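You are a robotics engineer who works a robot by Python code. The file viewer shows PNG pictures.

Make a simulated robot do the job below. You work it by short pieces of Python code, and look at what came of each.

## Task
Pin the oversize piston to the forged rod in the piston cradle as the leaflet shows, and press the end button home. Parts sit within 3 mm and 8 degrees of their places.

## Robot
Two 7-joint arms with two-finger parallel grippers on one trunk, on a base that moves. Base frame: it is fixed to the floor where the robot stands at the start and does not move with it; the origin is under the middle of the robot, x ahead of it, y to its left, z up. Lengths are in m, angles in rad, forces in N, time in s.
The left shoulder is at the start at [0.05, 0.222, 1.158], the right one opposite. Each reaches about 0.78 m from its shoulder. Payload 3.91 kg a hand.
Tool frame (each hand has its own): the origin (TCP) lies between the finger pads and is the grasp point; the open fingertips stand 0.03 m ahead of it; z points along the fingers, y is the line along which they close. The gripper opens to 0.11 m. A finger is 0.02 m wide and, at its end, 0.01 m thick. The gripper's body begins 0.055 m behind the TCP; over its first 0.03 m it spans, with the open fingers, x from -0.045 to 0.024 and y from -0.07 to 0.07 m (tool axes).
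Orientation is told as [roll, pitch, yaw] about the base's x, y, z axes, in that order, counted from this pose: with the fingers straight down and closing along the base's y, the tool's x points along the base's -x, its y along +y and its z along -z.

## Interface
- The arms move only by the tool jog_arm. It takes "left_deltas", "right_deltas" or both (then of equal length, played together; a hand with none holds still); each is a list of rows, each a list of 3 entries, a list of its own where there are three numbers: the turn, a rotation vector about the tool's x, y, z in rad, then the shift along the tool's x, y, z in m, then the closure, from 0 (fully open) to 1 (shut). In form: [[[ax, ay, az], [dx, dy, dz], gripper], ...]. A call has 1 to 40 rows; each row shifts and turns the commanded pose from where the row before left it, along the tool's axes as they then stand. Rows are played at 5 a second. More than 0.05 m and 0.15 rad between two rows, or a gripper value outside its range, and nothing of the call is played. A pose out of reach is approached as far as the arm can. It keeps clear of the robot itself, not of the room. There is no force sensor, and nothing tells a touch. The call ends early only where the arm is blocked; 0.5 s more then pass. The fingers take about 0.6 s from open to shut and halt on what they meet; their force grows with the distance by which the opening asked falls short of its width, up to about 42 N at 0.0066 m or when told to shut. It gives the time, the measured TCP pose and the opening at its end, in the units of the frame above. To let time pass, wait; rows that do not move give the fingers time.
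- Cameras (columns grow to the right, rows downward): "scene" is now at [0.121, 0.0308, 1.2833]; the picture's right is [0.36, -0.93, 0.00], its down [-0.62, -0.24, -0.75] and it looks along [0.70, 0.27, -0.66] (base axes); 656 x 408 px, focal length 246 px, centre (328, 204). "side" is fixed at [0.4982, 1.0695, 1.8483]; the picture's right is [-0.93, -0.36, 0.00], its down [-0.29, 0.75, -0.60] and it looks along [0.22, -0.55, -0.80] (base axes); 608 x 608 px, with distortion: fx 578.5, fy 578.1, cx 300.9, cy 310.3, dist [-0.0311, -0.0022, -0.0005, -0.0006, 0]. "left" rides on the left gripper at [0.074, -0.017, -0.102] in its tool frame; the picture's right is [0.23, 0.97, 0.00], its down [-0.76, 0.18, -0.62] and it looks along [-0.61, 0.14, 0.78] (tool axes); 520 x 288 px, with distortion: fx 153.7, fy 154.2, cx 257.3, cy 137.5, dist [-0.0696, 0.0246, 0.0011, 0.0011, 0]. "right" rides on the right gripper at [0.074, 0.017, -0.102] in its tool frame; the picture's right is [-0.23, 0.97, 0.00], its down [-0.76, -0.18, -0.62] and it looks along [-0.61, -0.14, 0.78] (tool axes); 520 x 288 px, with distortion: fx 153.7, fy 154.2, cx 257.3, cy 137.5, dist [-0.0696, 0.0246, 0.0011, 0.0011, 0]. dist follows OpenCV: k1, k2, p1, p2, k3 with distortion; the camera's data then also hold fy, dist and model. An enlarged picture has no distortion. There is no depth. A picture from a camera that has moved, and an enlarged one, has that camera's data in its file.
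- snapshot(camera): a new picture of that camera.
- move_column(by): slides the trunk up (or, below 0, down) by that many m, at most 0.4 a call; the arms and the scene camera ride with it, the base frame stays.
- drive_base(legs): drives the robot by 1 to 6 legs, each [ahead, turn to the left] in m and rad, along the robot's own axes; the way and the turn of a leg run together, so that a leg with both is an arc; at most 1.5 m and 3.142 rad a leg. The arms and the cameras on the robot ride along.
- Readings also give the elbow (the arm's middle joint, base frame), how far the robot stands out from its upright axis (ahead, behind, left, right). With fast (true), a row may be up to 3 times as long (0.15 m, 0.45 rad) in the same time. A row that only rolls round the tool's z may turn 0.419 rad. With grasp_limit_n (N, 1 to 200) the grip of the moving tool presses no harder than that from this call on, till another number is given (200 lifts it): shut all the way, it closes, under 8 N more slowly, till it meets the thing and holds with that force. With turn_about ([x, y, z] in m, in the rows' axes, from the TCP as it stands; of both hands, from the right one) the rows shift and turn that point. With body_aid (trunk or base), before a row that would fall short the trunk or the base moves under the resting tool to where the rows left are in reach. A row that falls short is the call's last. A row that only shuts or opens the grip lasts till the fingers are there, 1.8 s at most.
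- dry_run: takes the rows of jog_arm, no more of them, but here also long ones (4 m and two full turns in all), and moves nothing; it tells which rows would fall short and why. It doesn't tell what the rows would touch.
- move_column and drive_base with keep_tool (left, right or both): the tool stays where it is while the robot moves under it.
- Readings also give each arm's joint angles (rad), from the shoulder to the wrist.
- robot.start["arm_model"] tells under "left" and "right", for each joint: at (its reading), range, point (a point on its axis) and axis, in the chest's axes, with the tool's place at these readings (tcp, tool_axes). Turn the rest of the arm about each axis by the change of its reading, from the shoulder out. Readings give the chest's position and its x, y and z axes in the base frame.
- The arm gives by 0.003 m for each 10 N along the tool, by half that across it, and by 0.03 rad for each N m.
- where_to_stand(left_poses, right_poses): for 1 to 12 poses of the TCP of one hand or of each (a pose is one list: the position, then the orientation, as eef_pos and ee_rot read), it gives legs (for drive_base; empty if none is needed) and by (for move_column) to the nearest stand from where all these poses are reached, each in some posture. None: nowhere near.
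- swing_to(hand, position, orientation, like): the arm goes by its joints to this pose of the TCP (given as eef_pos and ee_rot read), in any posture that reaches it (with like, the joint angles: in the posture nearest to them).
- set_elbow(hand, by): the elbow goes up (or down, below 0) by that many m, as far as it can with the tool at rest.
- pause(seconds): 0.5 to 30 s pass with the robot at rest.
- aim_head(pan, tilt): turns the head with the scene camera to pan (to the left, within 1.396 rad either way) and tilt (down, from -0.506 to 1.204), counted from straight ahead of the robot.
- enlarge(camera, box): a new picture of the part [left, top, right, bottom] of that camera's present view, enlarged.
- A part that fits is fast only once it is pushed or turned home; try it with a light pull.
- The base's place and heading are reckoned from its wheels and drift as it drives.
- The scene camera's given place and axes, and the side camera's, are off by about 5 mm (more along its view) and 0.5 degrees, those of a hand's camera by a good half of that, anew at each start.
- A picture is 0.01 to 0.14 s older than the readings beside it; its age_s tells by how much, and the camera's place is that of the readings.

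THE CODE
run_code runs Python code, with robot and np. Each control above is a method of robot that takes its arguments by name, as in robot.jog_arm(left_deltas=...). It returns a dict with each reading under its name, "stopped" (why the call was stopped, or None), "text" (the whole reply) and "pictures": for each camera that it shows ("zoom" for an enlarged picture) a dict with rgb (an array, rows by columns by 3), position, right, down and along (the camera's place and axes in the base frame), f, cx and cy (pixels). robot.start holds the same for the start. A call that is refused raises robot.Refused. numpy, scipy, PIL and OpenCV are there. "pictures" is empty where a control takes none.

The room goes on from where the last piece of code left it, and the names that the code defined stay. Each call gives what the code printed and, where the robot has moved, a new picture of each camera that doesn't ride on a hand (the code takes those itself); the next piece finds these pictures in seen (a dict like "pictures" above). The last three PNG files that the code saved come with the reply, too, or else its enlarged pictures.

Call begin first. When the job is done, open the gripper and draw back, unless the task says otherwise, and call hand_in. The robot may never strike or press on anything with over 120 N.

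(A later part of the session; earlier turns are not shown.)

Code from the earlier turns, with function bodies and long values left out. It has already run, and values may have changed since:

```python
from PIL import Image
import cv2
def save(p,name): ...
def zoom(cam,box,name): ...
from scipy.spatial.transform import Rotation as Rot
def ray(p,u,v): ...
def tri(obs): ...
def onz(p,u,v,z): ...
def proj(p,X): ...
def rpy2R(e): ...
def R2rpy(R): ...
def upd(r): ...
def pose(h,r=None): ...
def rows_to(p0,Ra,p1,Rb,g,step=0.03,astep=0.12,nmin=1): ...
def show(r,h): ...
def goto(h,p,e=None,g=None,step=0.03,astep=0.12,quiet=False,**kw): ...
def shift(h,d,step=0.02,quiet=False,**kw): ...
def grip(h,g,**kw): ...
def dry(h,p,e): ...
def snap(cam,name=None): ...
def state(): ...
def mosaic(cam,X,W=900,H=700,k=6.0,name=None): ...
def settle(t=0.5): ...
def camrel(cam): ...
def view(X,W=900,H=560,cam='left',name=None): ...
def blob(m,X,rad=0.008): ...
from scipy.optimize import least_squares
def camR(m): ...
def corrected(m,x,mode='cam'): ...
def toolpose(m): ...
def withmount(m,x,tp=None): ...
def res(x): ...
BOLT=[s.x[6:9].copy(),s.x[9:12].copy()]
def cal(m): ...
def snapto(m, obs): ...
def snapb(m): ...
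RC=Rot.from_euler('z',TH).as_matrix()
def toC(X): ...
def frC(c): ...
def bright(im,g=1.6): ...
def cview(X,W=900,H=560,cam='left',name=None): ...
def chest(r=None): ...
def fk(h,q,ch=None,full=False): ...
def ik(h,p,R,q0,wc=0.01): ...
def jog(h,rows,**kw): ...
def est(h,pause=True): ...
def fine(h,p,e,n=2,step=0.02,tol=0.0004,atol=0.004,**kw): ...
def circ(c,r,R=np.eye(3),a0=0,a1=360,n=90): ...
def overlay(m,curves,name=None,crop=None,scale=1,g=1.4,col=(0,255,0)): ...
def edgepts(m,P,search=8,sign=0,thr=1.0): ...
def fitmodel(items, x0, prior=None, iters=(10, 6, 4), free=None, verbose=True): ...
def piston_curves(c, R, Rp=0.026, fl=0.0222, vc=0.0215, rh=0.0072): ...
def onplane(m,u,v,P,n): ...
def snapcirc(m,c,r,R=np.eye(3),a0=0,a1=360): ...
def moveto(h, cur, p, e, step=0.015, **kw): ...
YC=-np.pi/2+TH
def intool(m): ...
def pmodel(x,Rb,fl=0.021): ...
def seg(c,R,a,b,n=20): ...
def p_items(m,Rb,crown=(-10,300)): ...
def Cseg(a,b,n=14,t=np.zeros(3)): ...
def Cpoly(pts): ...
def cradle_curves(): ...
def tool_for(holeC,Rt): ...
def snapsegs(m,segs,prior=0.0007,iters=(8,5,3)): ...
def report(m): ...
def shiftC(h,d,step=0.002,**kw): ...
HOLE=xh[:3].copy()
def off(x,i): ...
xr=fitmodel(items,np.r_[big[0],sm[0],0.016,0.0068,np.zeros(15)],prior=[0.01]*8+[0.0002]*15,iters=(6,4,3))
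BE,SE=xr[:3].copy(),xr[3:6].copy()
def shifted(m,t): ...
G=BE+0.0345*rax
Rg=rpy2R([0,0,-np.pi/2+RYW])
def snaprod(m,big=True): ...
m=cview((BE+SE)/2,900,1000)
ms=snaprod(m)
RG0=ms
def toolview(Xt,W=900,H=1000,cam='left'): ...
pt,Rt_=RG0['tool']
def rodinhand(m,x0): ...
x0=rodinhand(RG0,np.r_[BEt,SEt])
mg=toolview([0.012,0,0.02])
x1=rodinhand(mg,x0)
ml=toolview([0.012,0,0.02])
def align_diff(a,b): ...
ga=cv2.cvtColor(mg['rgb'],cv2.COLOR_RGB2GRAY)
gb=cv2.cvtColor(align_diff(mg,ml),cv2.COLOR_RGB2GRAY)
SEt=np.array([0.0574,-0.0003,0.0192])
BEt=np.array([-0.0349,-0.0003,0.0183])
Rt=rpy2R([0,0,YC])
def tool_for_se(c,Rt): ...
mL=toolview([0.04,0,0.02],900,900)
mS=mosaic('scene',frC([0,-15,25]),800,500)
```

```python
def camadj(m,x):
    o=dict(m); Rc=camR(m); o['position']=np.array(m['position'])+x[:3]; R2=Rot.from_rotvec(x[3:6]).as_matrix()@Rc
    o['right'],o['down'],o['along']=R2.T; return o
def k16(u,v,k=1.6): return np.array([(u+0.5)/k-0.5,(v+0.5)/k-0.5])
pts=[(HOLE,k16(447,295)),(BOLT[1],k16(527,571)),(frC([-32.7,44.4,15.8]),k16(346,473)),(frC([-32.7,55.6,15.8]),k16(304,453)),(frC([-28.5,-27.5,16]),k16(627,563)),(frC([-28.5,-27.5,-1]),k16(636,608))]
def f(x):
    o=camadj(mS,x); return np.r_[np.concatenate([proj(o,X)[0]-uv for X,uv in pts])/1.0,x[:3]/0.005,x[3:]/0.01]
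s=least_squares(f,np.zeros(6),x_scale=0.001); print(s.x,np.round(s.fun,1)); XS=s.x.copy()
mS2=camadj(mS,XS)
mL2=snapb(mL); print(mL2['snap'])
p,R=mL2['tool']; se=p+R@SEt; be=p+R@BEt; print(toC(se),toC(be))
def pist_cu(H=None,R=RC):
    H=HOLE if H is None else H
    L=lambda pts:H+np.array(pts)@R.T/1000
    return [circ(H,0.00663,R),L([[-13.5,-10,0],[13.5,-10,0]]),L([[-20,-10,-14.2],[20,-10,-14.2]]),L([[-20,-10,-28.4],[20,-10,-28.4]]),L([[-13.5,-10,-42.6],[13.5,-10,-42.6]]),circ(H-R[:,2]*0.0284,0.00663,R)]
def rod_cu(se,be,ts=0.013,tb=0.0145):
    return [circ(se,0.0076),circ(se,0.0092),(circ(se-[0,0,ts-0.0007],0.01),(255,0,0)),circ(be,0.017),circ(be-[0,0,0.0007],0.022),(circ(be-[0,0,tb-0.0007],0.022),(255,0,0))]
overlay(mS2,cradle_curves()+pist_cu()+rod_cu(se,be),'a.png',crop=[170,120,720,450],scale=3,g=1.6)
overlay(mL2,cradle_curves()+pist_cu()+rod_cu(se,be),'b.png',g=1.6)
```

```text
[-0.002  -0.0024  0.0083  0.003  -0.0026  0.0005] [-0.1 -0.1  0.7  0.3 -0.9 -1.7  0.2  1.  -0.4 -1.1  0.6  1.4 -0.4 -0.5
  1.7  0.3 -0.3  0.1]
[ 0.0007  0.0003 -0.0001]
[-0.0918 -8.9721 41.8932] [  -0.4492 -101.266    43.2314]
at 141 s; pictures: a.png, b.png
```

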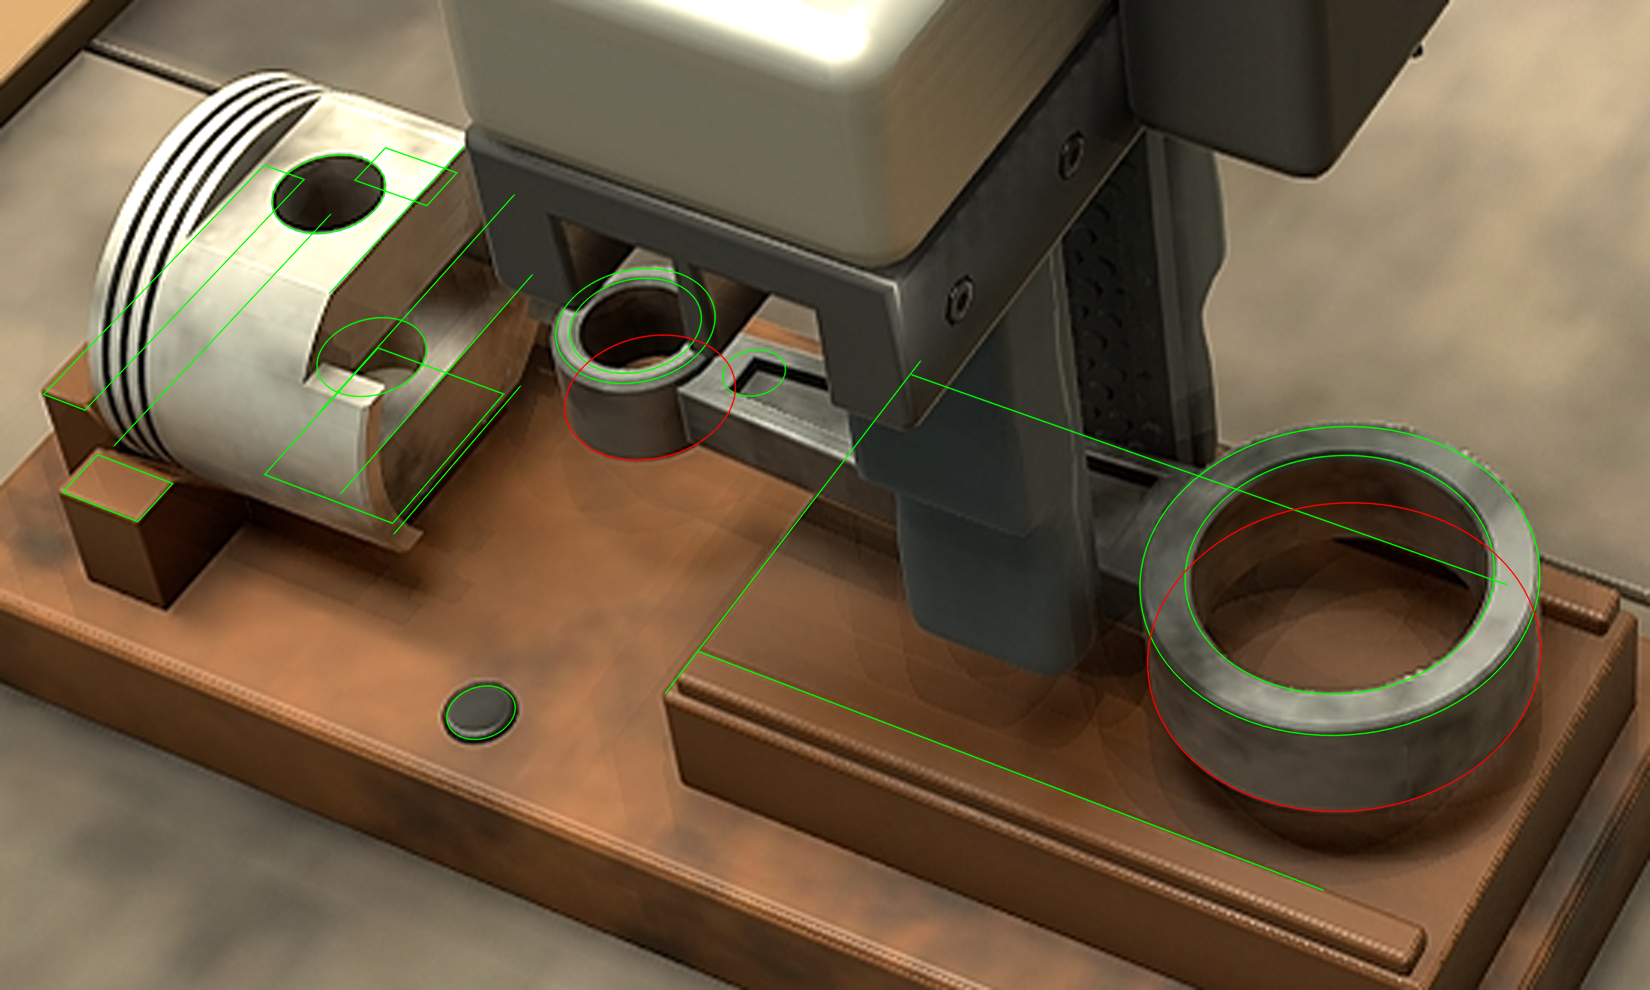

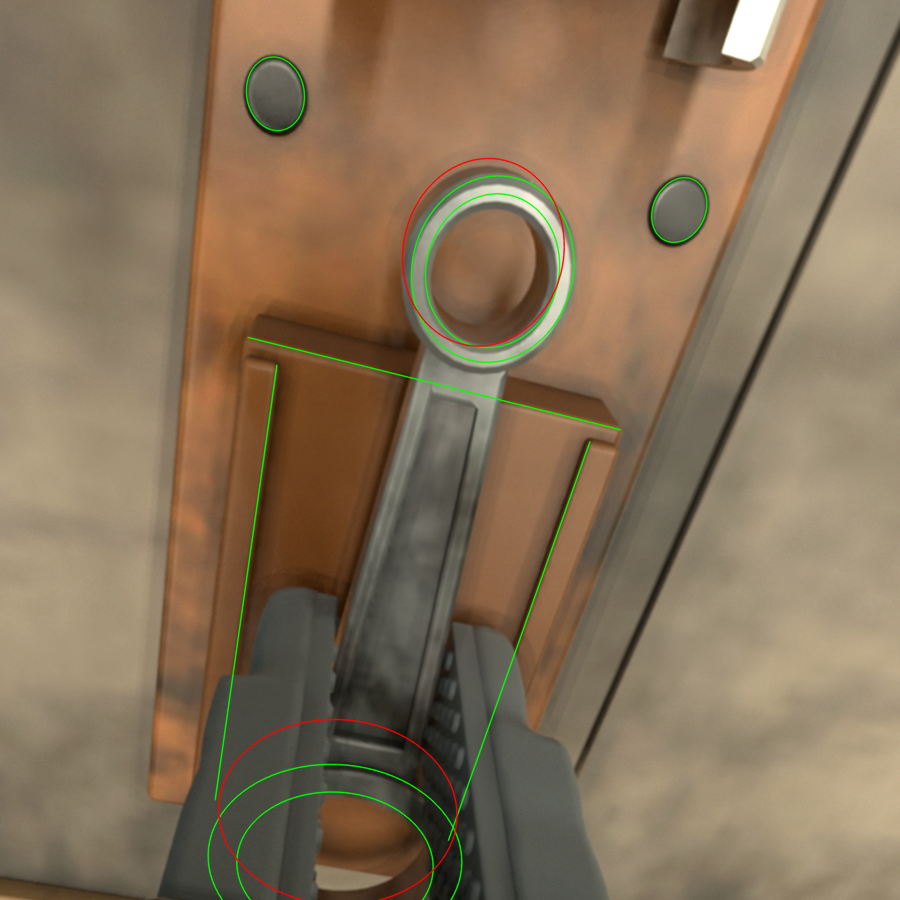

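```python
def se_items(m,f,inner=True):
    return [(m,lambda x:circ(f(x),0.00765),1),(m,lambda x:circ(f(x),0.0091),-1)]
for nm,mm in (('before',RG0),('grip',mg),('lift',ml),('now',mL)):
    mt=intool(mm)
    for sg in (1,-1):
        print(nm,sg,end=' ')
        x=fitmodel([(mt,lambda x:circ([x[0],x[1],0.0192],x[2]),sg),(mt,lambda x:circ([x[0],x[1],0.0192],x[3]),-sg)],[0.0568,0 if nm=='before' else -0.0003,0.00765,0.0091],prior=[0.001]*2+[0.0002]*2,iters=(8,5,3))
ga=cv2.cvtColor(mg['rgb'],cv2.COLOR_RGB2GRAY); gb=cv2.cvtColor(align_diff(mg,mL),cv2.COLOR_RGB2GRAY)
Image.fromarray(bright(np.dstack([ga,gb,gb])[:,200:750],1.8)).save('c.png')
```

```text
before 1 fit [57.18  0.3   7.58  9.08] med px 0.01 n 180
before -1 fit [56.08 -0.22  8.09  8.71] med px 1.01 n 85
grip 1 fit [56.71 -0.31  7.58  9.09] med px 0.01 n 180
grip -1 fit [55.71 -0.5   8.01  8.9 ] med px 0.21 n 47
lift 1 fit [56.72 -0.31  7.58  9.08] med px 0.03 n 180
lift -1 fit [56.88 -0.48  8.58 10.02] med px 0.24 n 41
now 1 fit [56.71 -0.33  7.57  9.08] med px 0.01 n 180
now -1 fit [56.79 -0.37  6.82  9.91] med px 0.17 n 55
at 141 s; pictures: c.png
```

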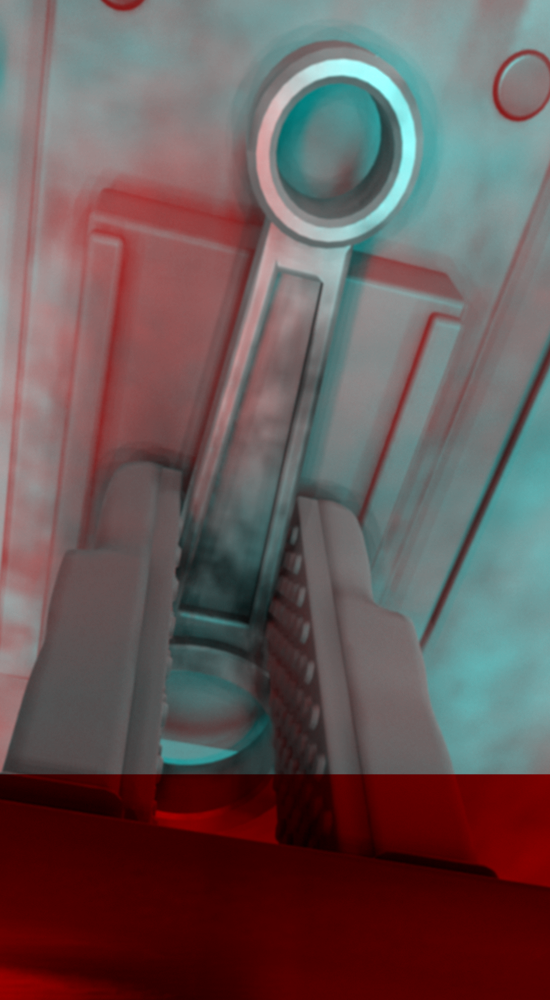

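```python
SEt=np.array([0.05671,-0.00031,0.0192]); BEt=np.array([-0.0356,-0.0003,0.0183])
def scene_view(X,W=800,H=500):
    m=mosaic('scene',X,W,H); m=camadj(m,XS)
    x=fitmodel([(m,lambda x:circ(HOLE+x,0.00663))],[0,0,0],prior=[0.0002]*3,iters=(6,4,3),verbose=False)
    print('scene snap',np.round(-x*1000,2))
    return shifted(m,x)
def left_view(W=900,H=900,Xt=[0.06,0,0.02]):
    m=toolview(Xt,W,H); m2=snapb(m); print('left snap',np.round(m2.get('snap',np.zeros(3))*1000,2)); return m2
def rodpose(m):
    p,R=m['tool']; se=p+R@SEt; be=p+R@BEt; print('by hand cam: small',np.round(toC(se),2),'big',np.round(toC(be),2),'rpy',R2rpy(R)-[0,0,YC]); return se,be
shiftC('left',[0.4,17,-8],step=0.004)
mL=left_view(); se,be=rodpose(mL)
mS=scene_view(frC([0,-15,25]))
overlay(mS,cradle_curves()[-5:]+pist_cu()+rod_cu(se,be),'a.png',crop=[170,120,720,450],scale=3,g=1.6)
overlay(mL,cradle_curves()+pist_cu()+rod_cu(se,be),'b.png',g=1.6)
overlay(mS,[],'c.png',crop=[220,150,440,330],scale=5,g=2.0)
```

```text
left t 141.9 pos [0.6278, 0.3039, 0.9245] rot [0.003, -0.005, -1.624] gap 0.0164 stopped None
left snap [ 1.77 -0.45  0.06]
by hand cam: small [ 0.01  8.17 33.71] big [ -0.23 -84.13  35.05] rpy [ 0.0036 -0.0048 -0.0027]
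scene snap [ 0.03 -0.06 -0.  ]
at 142 s; pictures: scene, side, a.png, b.png, c.png
```

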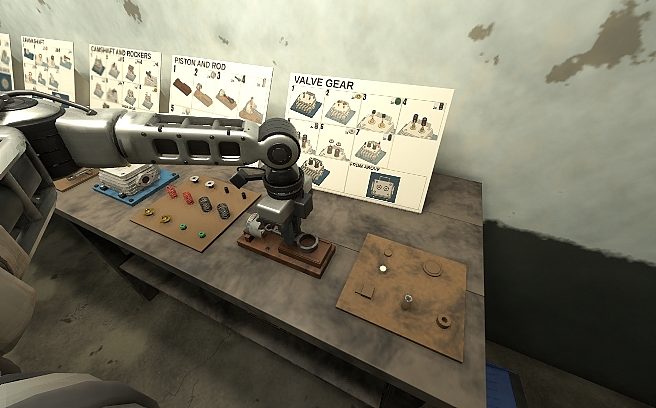

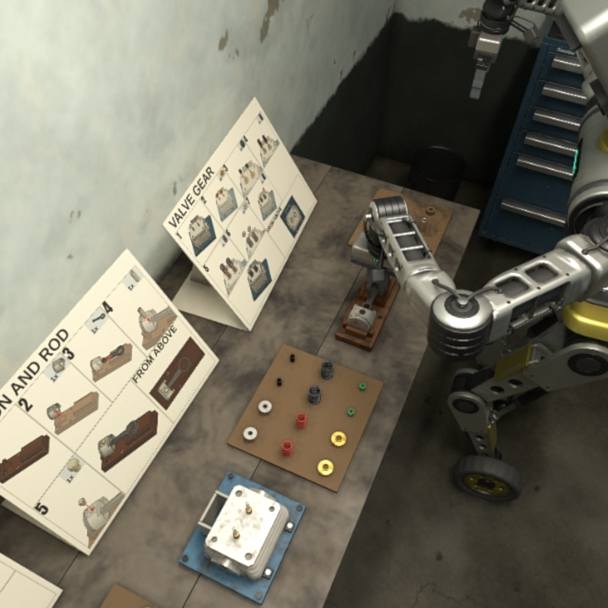

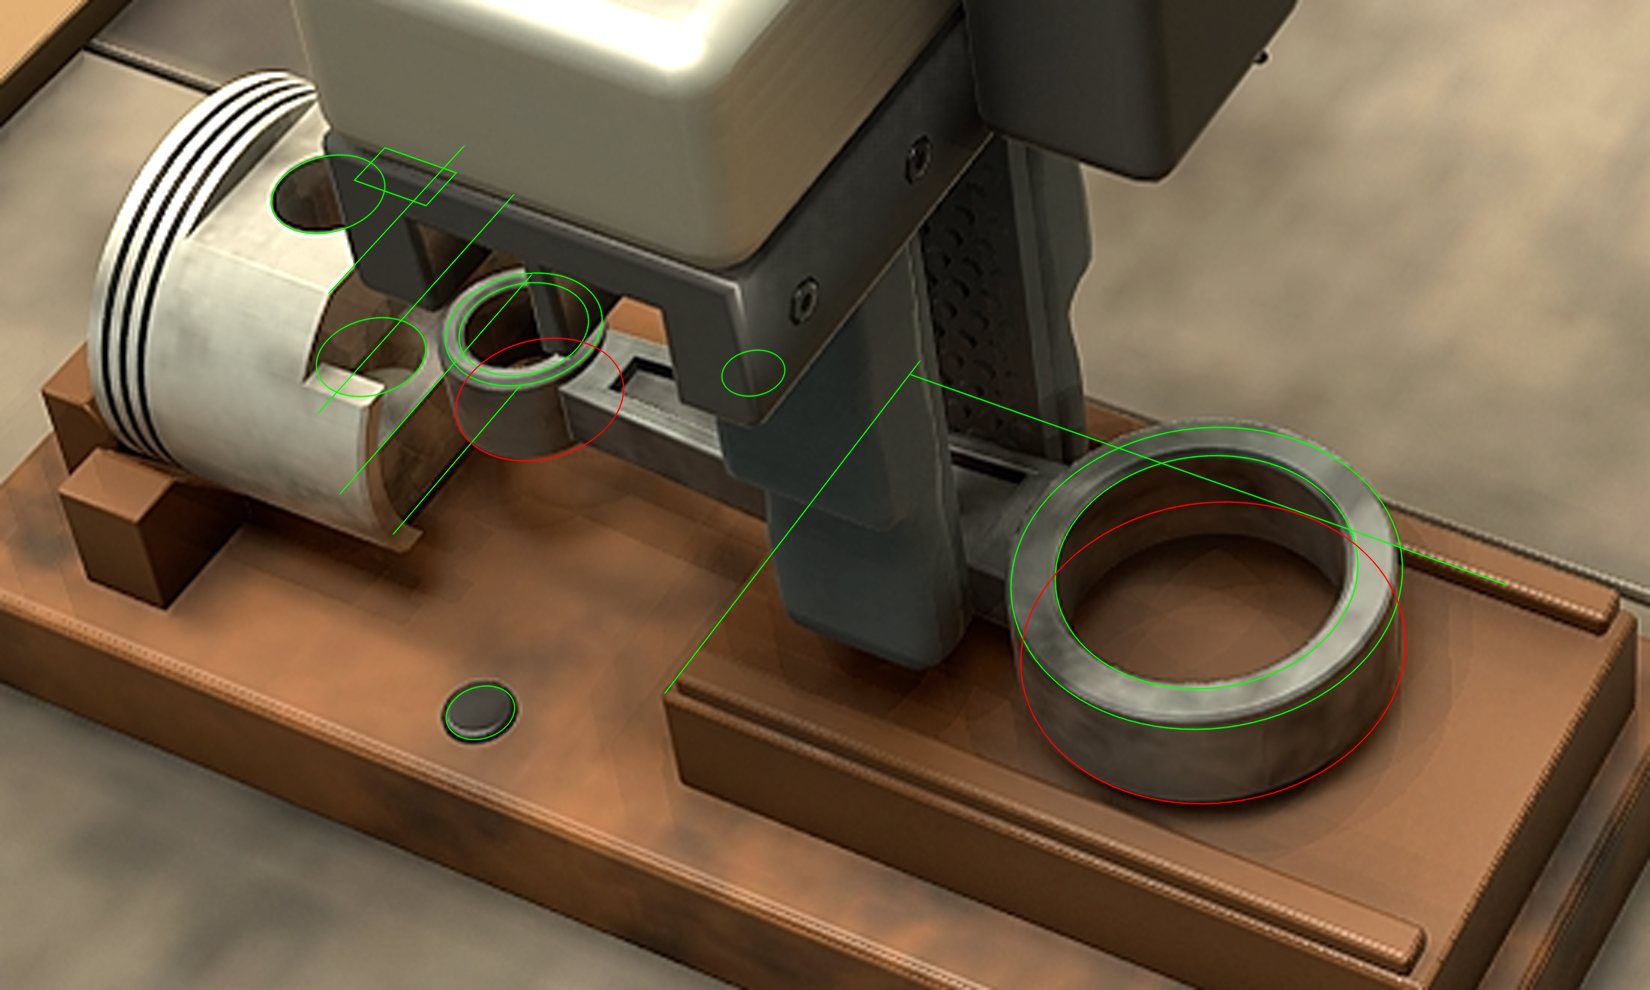

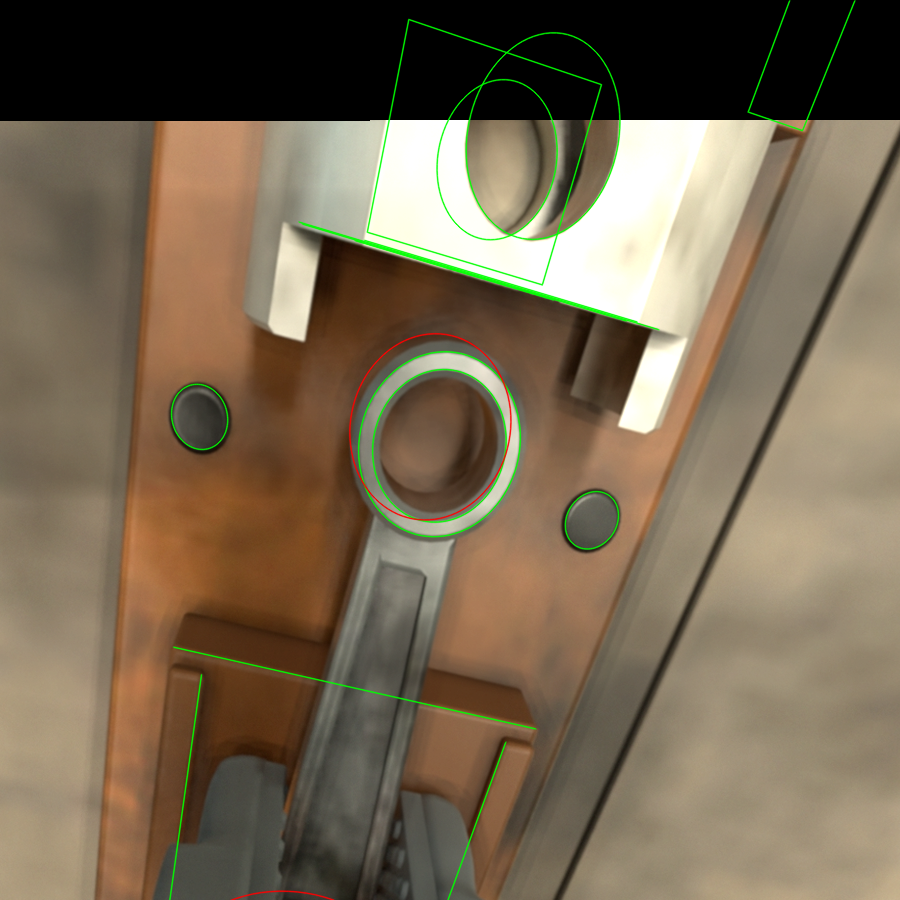

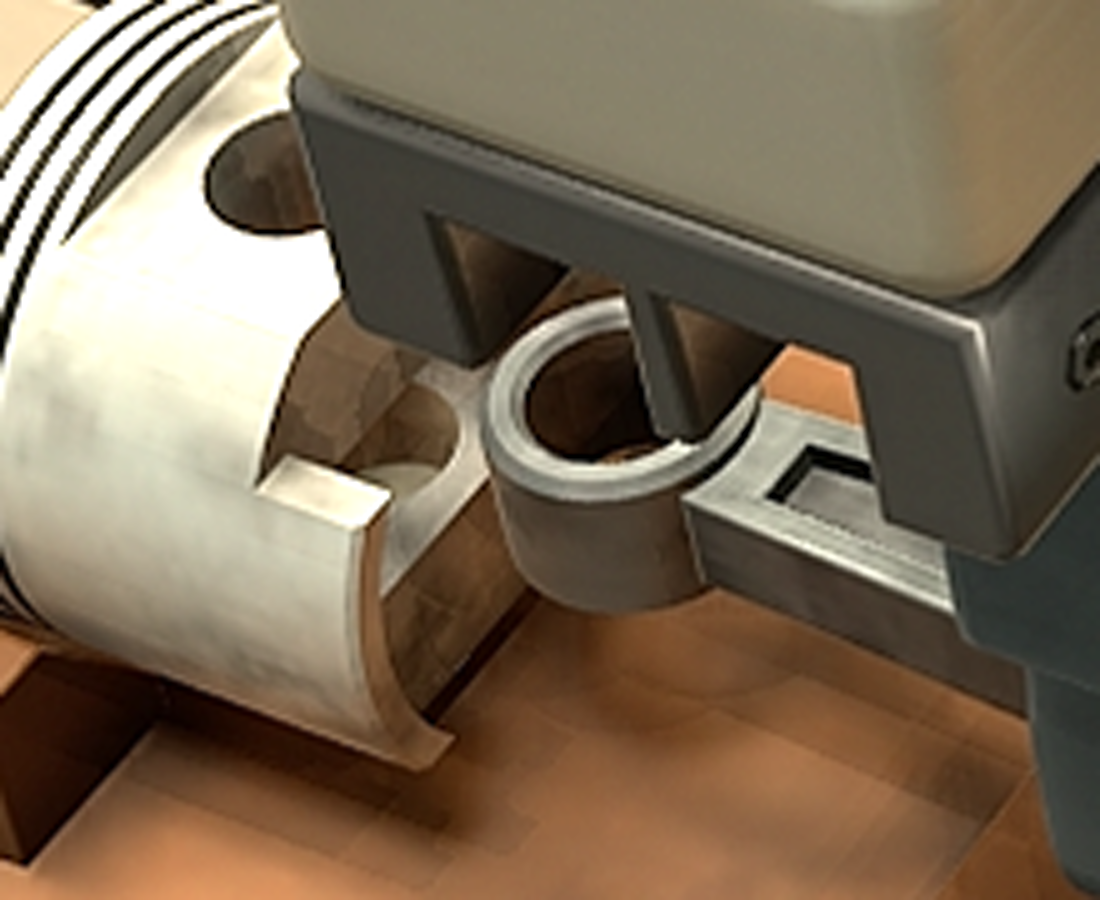

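```python
Z=np.array([0,0,1.])
def Hseg(a,b,n=20): return HOLE+np.linspace(a,b,n)@RC.T/1000
print('lower edge'); fitmodel([(mS,lambda x:Hseg([-12,-10,-28.4],[0,-10,-28.4])+Z*x[0])],[0],iters=(3,2))
fitmodel([(mS2,lambda x:Hseg([-10,-10,-28.4],[8,-10,-28.4])+Z*x[0])],[0],iters=(3,2))
print('lower hole'); fitmodel([(mS2,lambda x:circ(HOLE+Z*(-0.0284+x[0]),0.00663,RC,200,330))],[0],iters=(3,2))
print('upper edge'); fitmodel([(mS2,lambda x:Hseg([-10,-10,-14.2],[8,-10,-14.2])+Z*x[0])],[0],iters=(3,2))
print('top edge'); fitmodel([(mS2,lambda x:Hseg([-10,-10,0],[8,-10,0])+Z*x[0])],[0],iters=(3,2))
print('bottom edge'); fitmodel([(mS2,lambda x:Hseg([-10,-10,-42.6],[8,-10,-42.6])+Z*x[0])],[0],iters=(3,2))
print('small top'); fitmodel([(mS,lambda x:circ(se+RC@[0,x[1],x[0]],0.0091,RC,150,260),-1),(mS,lambda x:circ(se+RC@[0,x[1],x[0]],0.0068,RC,20,140),1)],[0,0],iters=(3,2))
fitmodel([(mS,lambda x:circ(se+RC@[0,x[1],x[0]],0.0091,RC,150,260),1),(mS,lambda x:circ(se+RC@[0,x[1],x[0]],0.0068,RC,20,140),-1)],[0,0],iters=(3,2))
print('small bottom (r=10 edge)'); fitmodel([(mS,lambda x:circ(se+RC@[0,0,x[0]],0.0099,RC,170,240))],[-0.0123],iters=(3,2))
print('small chamfer edge (r=10)'); fitmodel([(mS,lambda x:circ(se+RC@[0,0,x[0]],0.0099,RC,170,240))],[-0.0008],iters=(2,1.5))
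print('big'); fitmodel([(mS,lambda x:circ(be+RC@[0,x[1],x[0]],0.0165,RC,0,360))],[0,0],iters=(3,2))
fitmodel([(mS,lambda x:circ(be+RC@[0,0,x[0]],0.022,RC,170,260))],[-0.0138],iters=(3,2))
fitmodel([(mS,lambda x:circ(be+RC@[0,0,x[0]],0.022,RC,170,260))],[-0.0007],iters=(3,2))
```

```text
lower edge
fit [-0.03] med px 0.02 n 20
fit [0.02] med px 0.0 n 20
lower hole
fit [0.06] med px 0.16 n 89
upper edge
fit [0.97] med px 0.13 n 20
top edge
fit [-0.09] med px 0.01 n 20
bottom edge
fit [0.86] med px 0.04 n 20
small top
fit [ 2.35 -0.59] med px 0.05 n 34
fit [-0.57  0.47] med px 0.64 n 176
small bottom (r=10 edge)
fit [-11.99] med px 0.24 n 90
small chamfer edge (r=10)
fit [-0.19] med px 0.21 n 90
big
fit [-0.16  0.63] med px 0.15 n 90
fit [-13.31] med px 0.43 n 90
fit [0.68] med px 0.42 n 90
at 142 s; pictures: none, as the robot has not moved
```

```python
def hole_in(m,H=None,a0=0,a1=360):
    H=HOLE if H is None else H
    x=fitmodel([(m,lambda x:circ(H+RC@[x[0],x[1],0],0.00663,RC,a0,a1))],[0,0],iters=(10,5,3),verbose=False)
    print('piston hole',np.round(toC(H+RC@[x[0],x[1],0]),2)); return H+RC@[x[0],x[1],0]
shiftC('left',[0.2,2.5,-3.0],step=0.002)
mL=left_view(); se,be=rodpose(mL); hole_in(mL,a0=190,a1=350)
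mS=camadj(mosaic('scene',frC([0,-15,25]),800,500),XS)
fitmodel([(mS,lambda x:circ(se+RC@[0,0,x[0]],0.0099,RC,170,240))],[-0.0121],iters=(3,2))
overlay(mS,pist_cu()[2:4]+rod_cu(se,be),'a.png',crop=[220,150,440,330],scale=4,g=2.0)
```

```text
left t 143.3 pos [0.6294, 0.3069, 0.9217] rot [-0.002, -0.008, -1.622] gap 0.0164 stopped None
left snap [ 0.56 -1.06 -0.15]
by hand cam: small [-0.37 10.77 30.6 ] big [ -0.3  -81.53  32.24] rpy [-0.0016 -0.008   0.0006]
piston hole [ 0.34 34.04 45.39]
fit [-12.07] med px 0.24 n 90
at 144 s; pictures: scene, side, a.png
```

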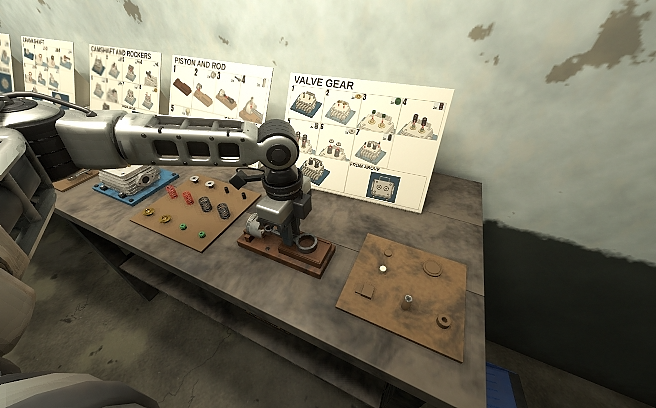

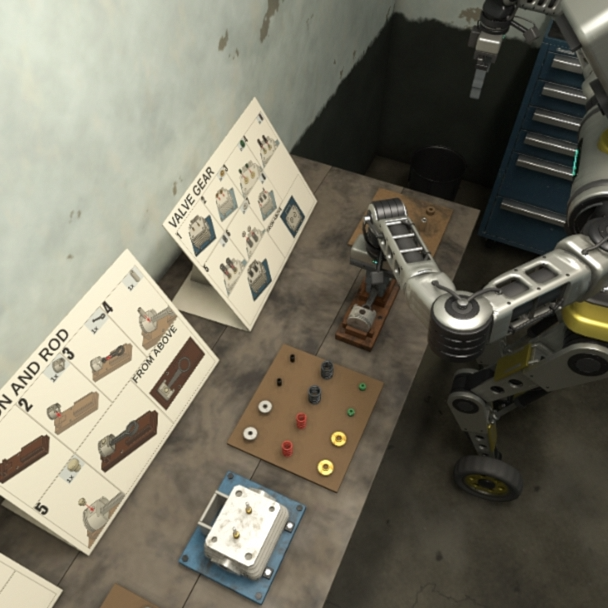

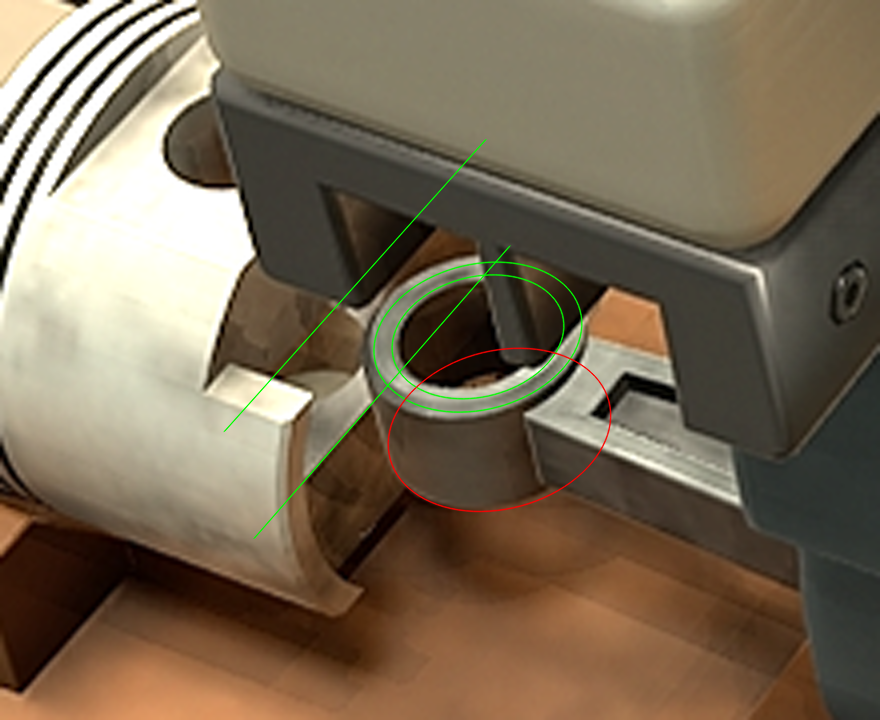

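```python
for k,d in enumerate(([0.5,3,0.1],[0,2.5,0],[0,3,0])):
    shiftC('left',d,step=0.0015)
    mL=left_view(); se,be=rodpose(mL); h=hole_in(mL,a0=190,a1=350)
    if np.linalg.norm(h-HOLE)>0.0006: print('piston moved'); break
mS=camadj(mosaic('scene',frC([0,-15,25]),800,500),XS)
overlay(mS,[],'a.png',crop=[220,150,440,330],scale=4,g=2.0)
overlay(mL,pist_cu()[:2]+rod_cu(se,be)[:2],'b.png',g=1.3)
```

```text
left t 144.6 pos [0.6308, 0.3102, 0.9205] rot [-0.002, -0.008, -1.622] gap 0.0164 stopped None
left snap [-0.01 -1.04  0.54]
by hand cam: small [ 0.84 13.61 30.6 ] big [  0.94 -78.69  32.16] rpy [-0.0015 -0.0071  0.0009]
piston hole [ 0.33 33.97 45.39]
left t 145.8 pos [0.6303, 0.3101, 0.9212] rot [-0.004, -0.009, -1.622] gap 0.0164 stopped None
left snap [ 0.69  0.39 -0.08]
by hand cam: small [ 0.94 15.47 31.09] big [  1.07 -76.82  32.79] rpy [-0.0018 -0.0087  0.0013]
piston hole [ 0.24 34.15 45.39]
left t 147.3 pos [0.63, 0.3162, 0.9213] rot [-0.002, -0.009, -1.622] gap 0.0164 stopped None
left snap [ 0.88 -1.03  0.13]
by hand cam: small [ 0.42 19.58 30.59] big [  0.53 -72.72  32.25] rpy [-0.0015 -0.0082  0.0011]
piston hole [ 0.31 34.04 45.39]
at 148 s; pictures: scene, side, a.png, b.png
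```

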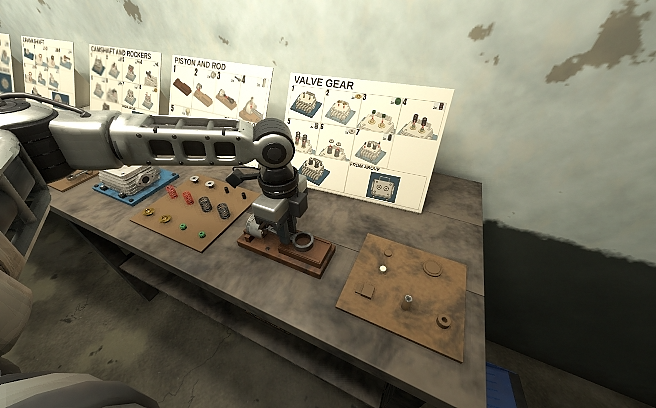

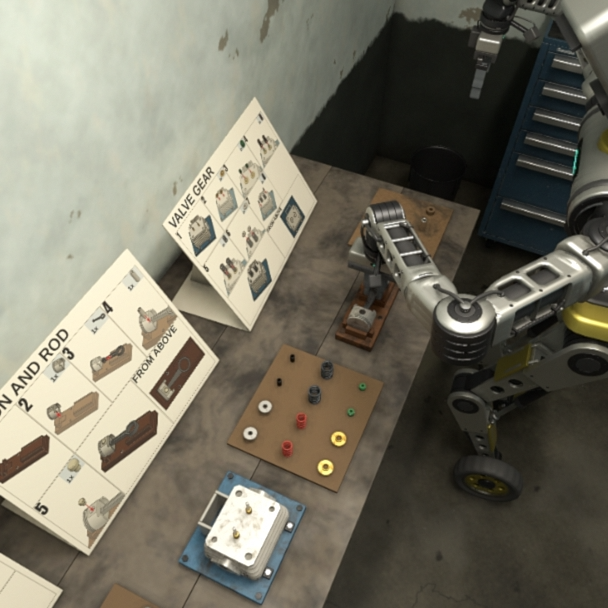

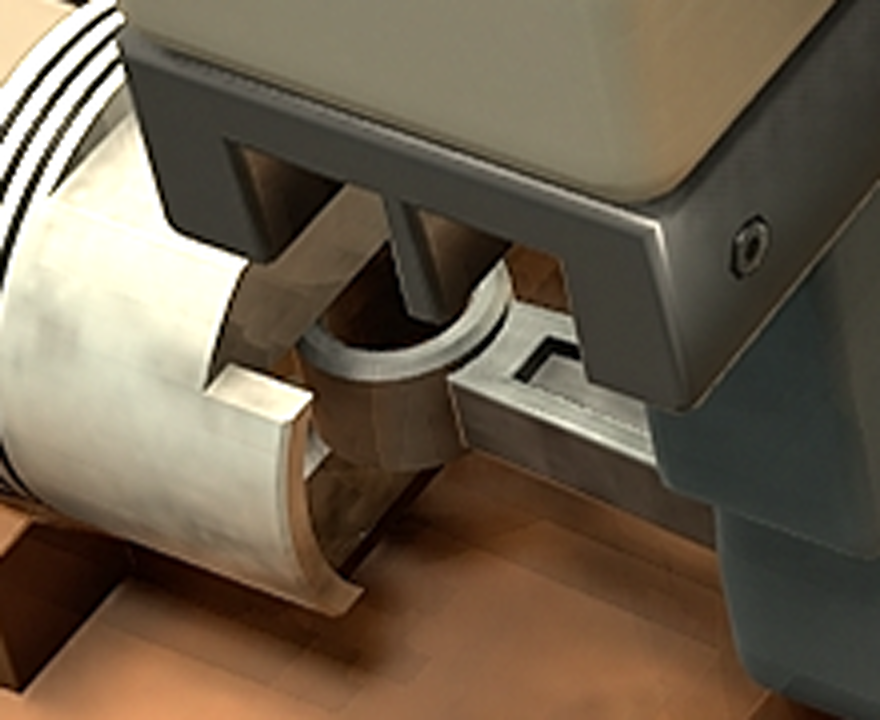

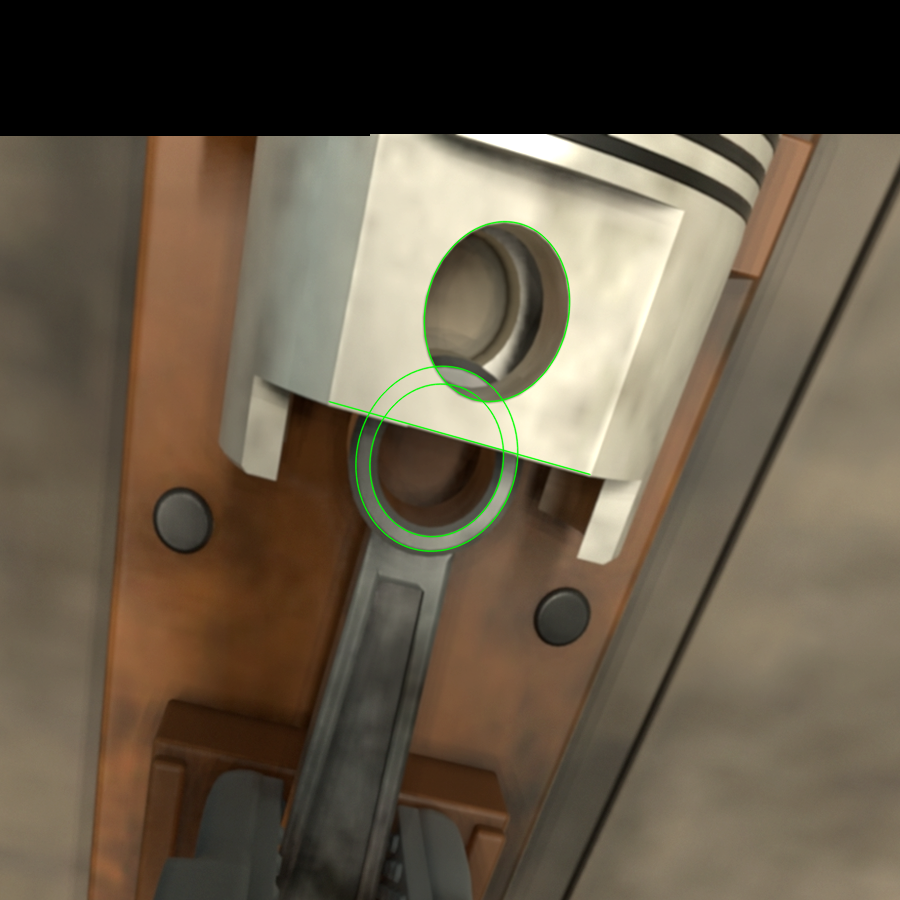

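```python
for k,d in enumerate(([0,5,0],[0,5,0],[0,3,0])):
    shiftC('left',d,step=0.0017)
    mL=left_view(); se,be=rodpose(mL); h=hole_in(mL)
    print('   eye - hole',np.round((se-h)@RC*1000,2))
    if np.linalg.norm(h-HOLE)>0.0006: print('piston moved'); break
c=proj(mL,h)[0]
overlay(mL,[],'a.png',crop=[c[0]-150,c[1]-150,c[0]+150,c[1]+150],scale=3,g=1.6)
overlay(mL,pist_cu()[:2]+rod_cu(se,be)[:2],'b.png',g=1.3)
```

```text
left t 148.9 pos [0.6311, 0.3187, 0.9198] rot [-0.002, -0.009, -1.622] gap 0.0164 stopped None
left snap [0.12 0.32 0.44]
by hand cam: small [ 0.96 24.31 30.14] big [  0.92 -67.99  31.83] rpy [-0.0025 -0.0085 -0.0006]
piston hole [ 0.41 34.   45.39]
   eye - hole [  0.55  -9.7  -15.24]
left t 150.3 pos [0.6308, 0.325, 0.9206] rot [-0.002, -0.009, -1.622] gap 0.0164 stopped None
left snap [0.85 0.08 0.19]
by hand cam: small [ 0.56 28.86 30.35] big [  0.56 -63.44  31.99] rpy [-0.0018 -0.0081 -0.0001]
piston hole [ 0.38 34.   45.39]
   eye - hole [  0.18  -5.14 -15.04]
left t 151.4 pos [0.6321, 0.3279, 0.922] rot [-0.002, -0.009, -1.622] gap 0.0164 stopped None
left snap [ 0.2  -0.18  0.03]
by hand cam: small [ 0.83 32.28 31.02] big [  1.07 -60.02  32.63] rpy [-0.0013 -0.0077  0.0024]
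piston hole [ 0.45 34.19 45.39]
   eye - hole [  0.38  -1.92 -14.37]
at 152 s; pictures: scene, side, a.png, b.png
```

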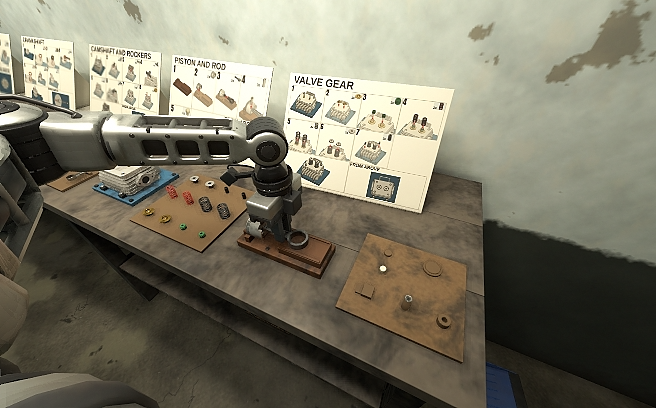

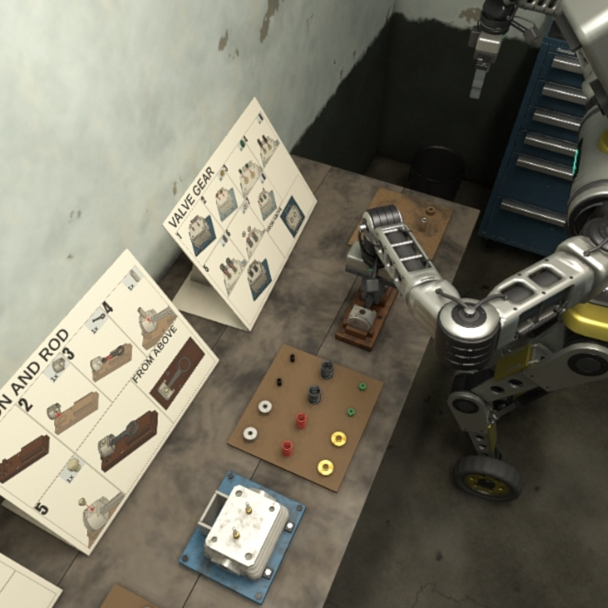

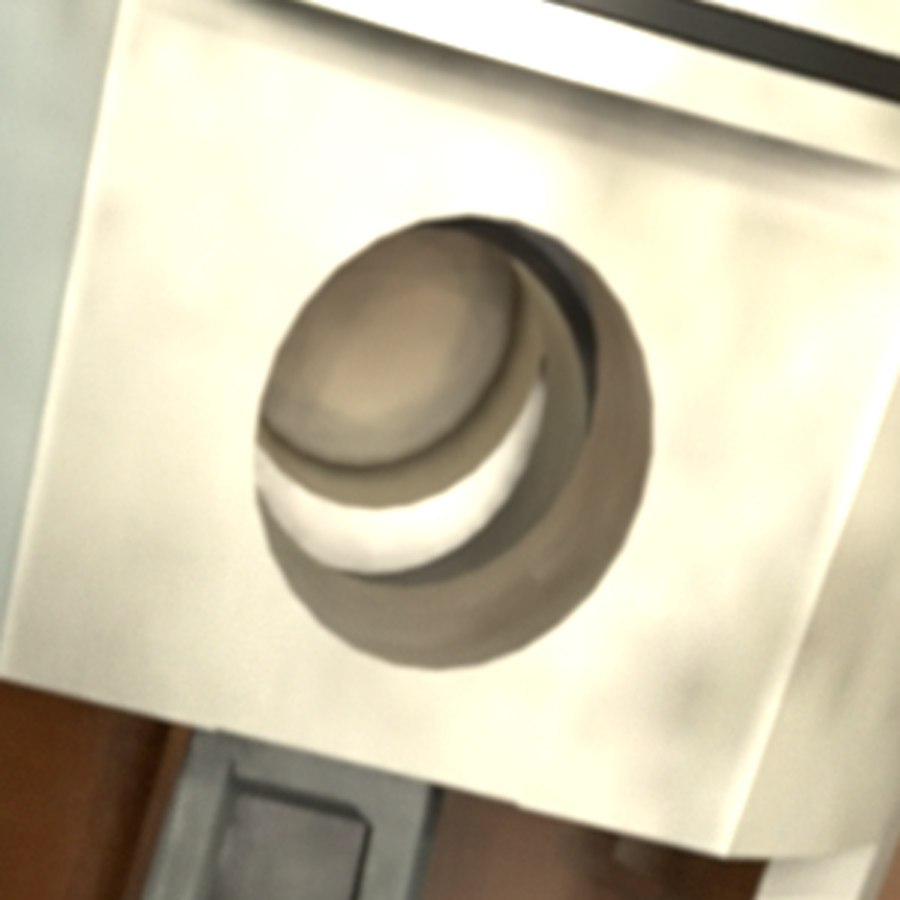

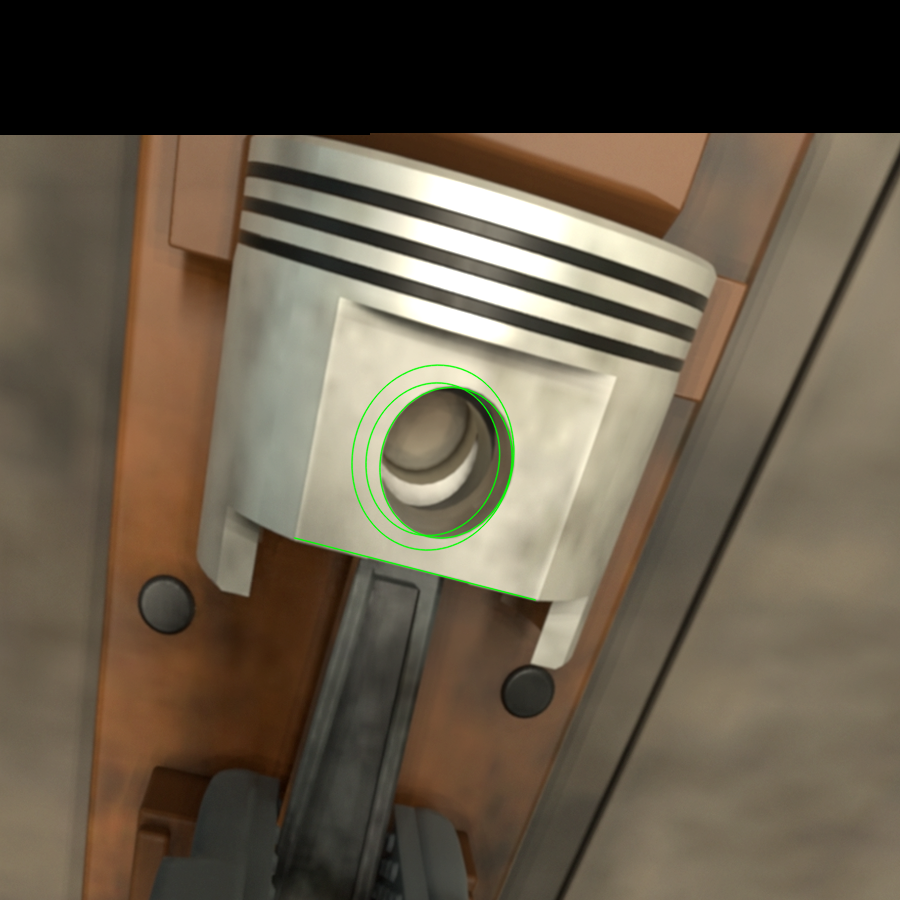

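```python
shiftC('left',[-0.3,1.9,-0.3],step=0.001)
mL=left_view(); se,be=rodpose(mL); h=hole_in(mL)
print('   eye - hole',np.round((se-h)@RC*1000,2))
c=proj(mL,h)[0]
a=overlay(mL,[],crop=[c[0]-110,c[1]-110,c[0]+110,c[1]+110],scale=3.5,g=1.9)
b=overlay(mL,[circ(h,0.00663),circ(h-Z*0.0138,0.00663),circ(h-Z*0.0284,0.00663),(circ(se-Z*0.0008,0.0068),(255,0,0)),(circ(se-Z*0.0122,0.0068),(255,0,0))],crop=[c[0]-110,c[1]-110,c[0]+110,c[1]+110],scale=3.5,g=1.9)
Image.fromarray(np.hstack([a,b])).save('a.png')
```

```text
left t 152.7 pos [0.6312, 0.3281, 0.921] rot [-0.001, -0.008, -1.619] gap 0.0164 stopped None
left snap [ 0.63  0.72 -0.31]
by hand cam: small [ 0.51 34.3  30.34] big [  0.71 -58.    32.  ] rpy [-0.0015 -0.0082  0.002 ]
piston hole [ 0.31 34.03 45.39]
   eye - hole [  0.2    0.27 -15.05]
at 153 s; pictures: scene, side, a.png
```

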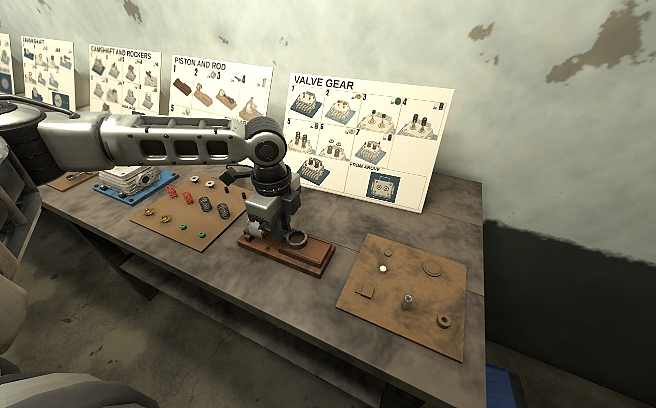

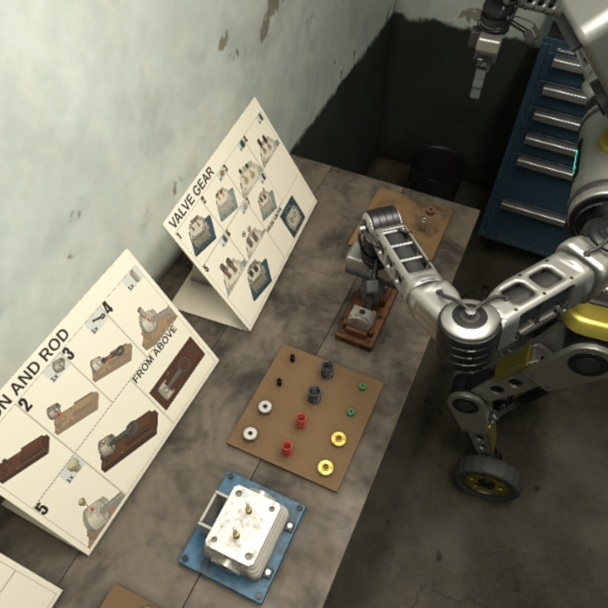

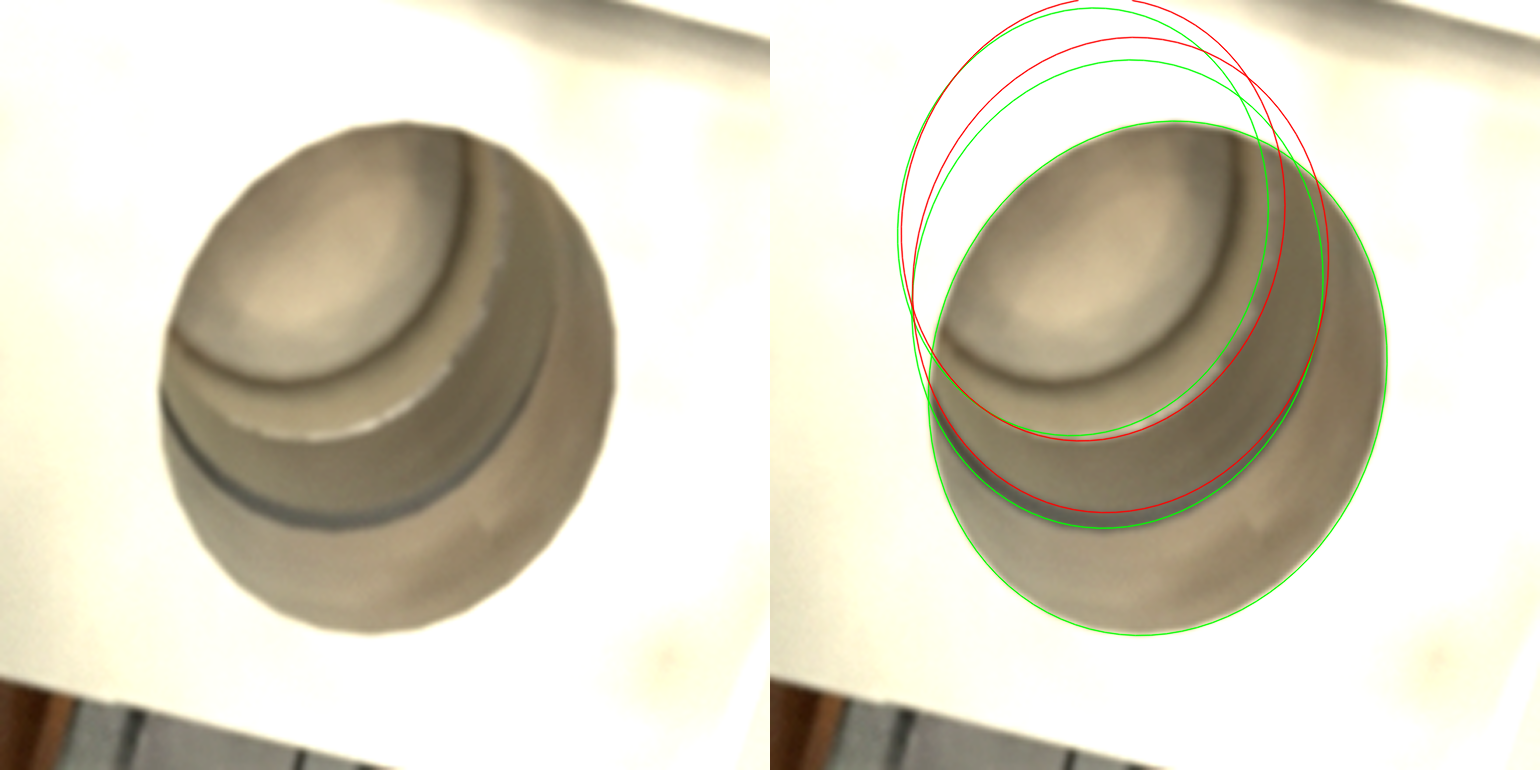

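```python
shiftC('left',[-0.15,-0.2,-0.9],step=0.001)
mL=left_view(); se,be=rodpose(mL); h=hole_in(mL); print('   eye - hole',np.round((se-h)@RC*1000,2))
def borepic(m,h,g=1.7):
    c=proj(m,h)[0]; w=m['f']*0.010/np.linalg.norm(h-m['position'])*1.25
    return cv2.resize(overlay(m,[],crop=[c[0]-w,c[1]-w,c[0]+w,c[1]+w],scale=3,g=g),(600,600))
a=borepic(mL,h)
grip('left',0.79)
mL2=left_view(); h=hole_in(mL2); b=borepic(mL2,h)
Image.fromarray(np.hstack([a,b])).save('a.png')
overlay(mL2,[],'b.png',g=1.4)
```

```text
left t 153.7 pos [0.6312, 0.3288, 0.9207] rot [-0.002, -0.006, -1.621] gap 0.0164 stopped None
left snap [ 0.66 -0.23 -0.  ]
by hand cam: small [ 0.97 33.41 29.99] big [  1.03 -58.89  31.45] rpy [-0.0009 -0.006   0.0006]
piston hole [ 0.41 34.13 45.39]
   eye - hole [  0.56  -0.71 -15.39]
left t 155.1 pos [0.6312, 0.3291, 0.9206] rot [-0.002, -0.006, -1.622] gap 0.023 stopped None
left snap [ 0.65 -0.22 -0.01]
piston hole [ 0.42 34.14 45.39]
at 156 s; pictures: scene, side, a.png, b.png
```

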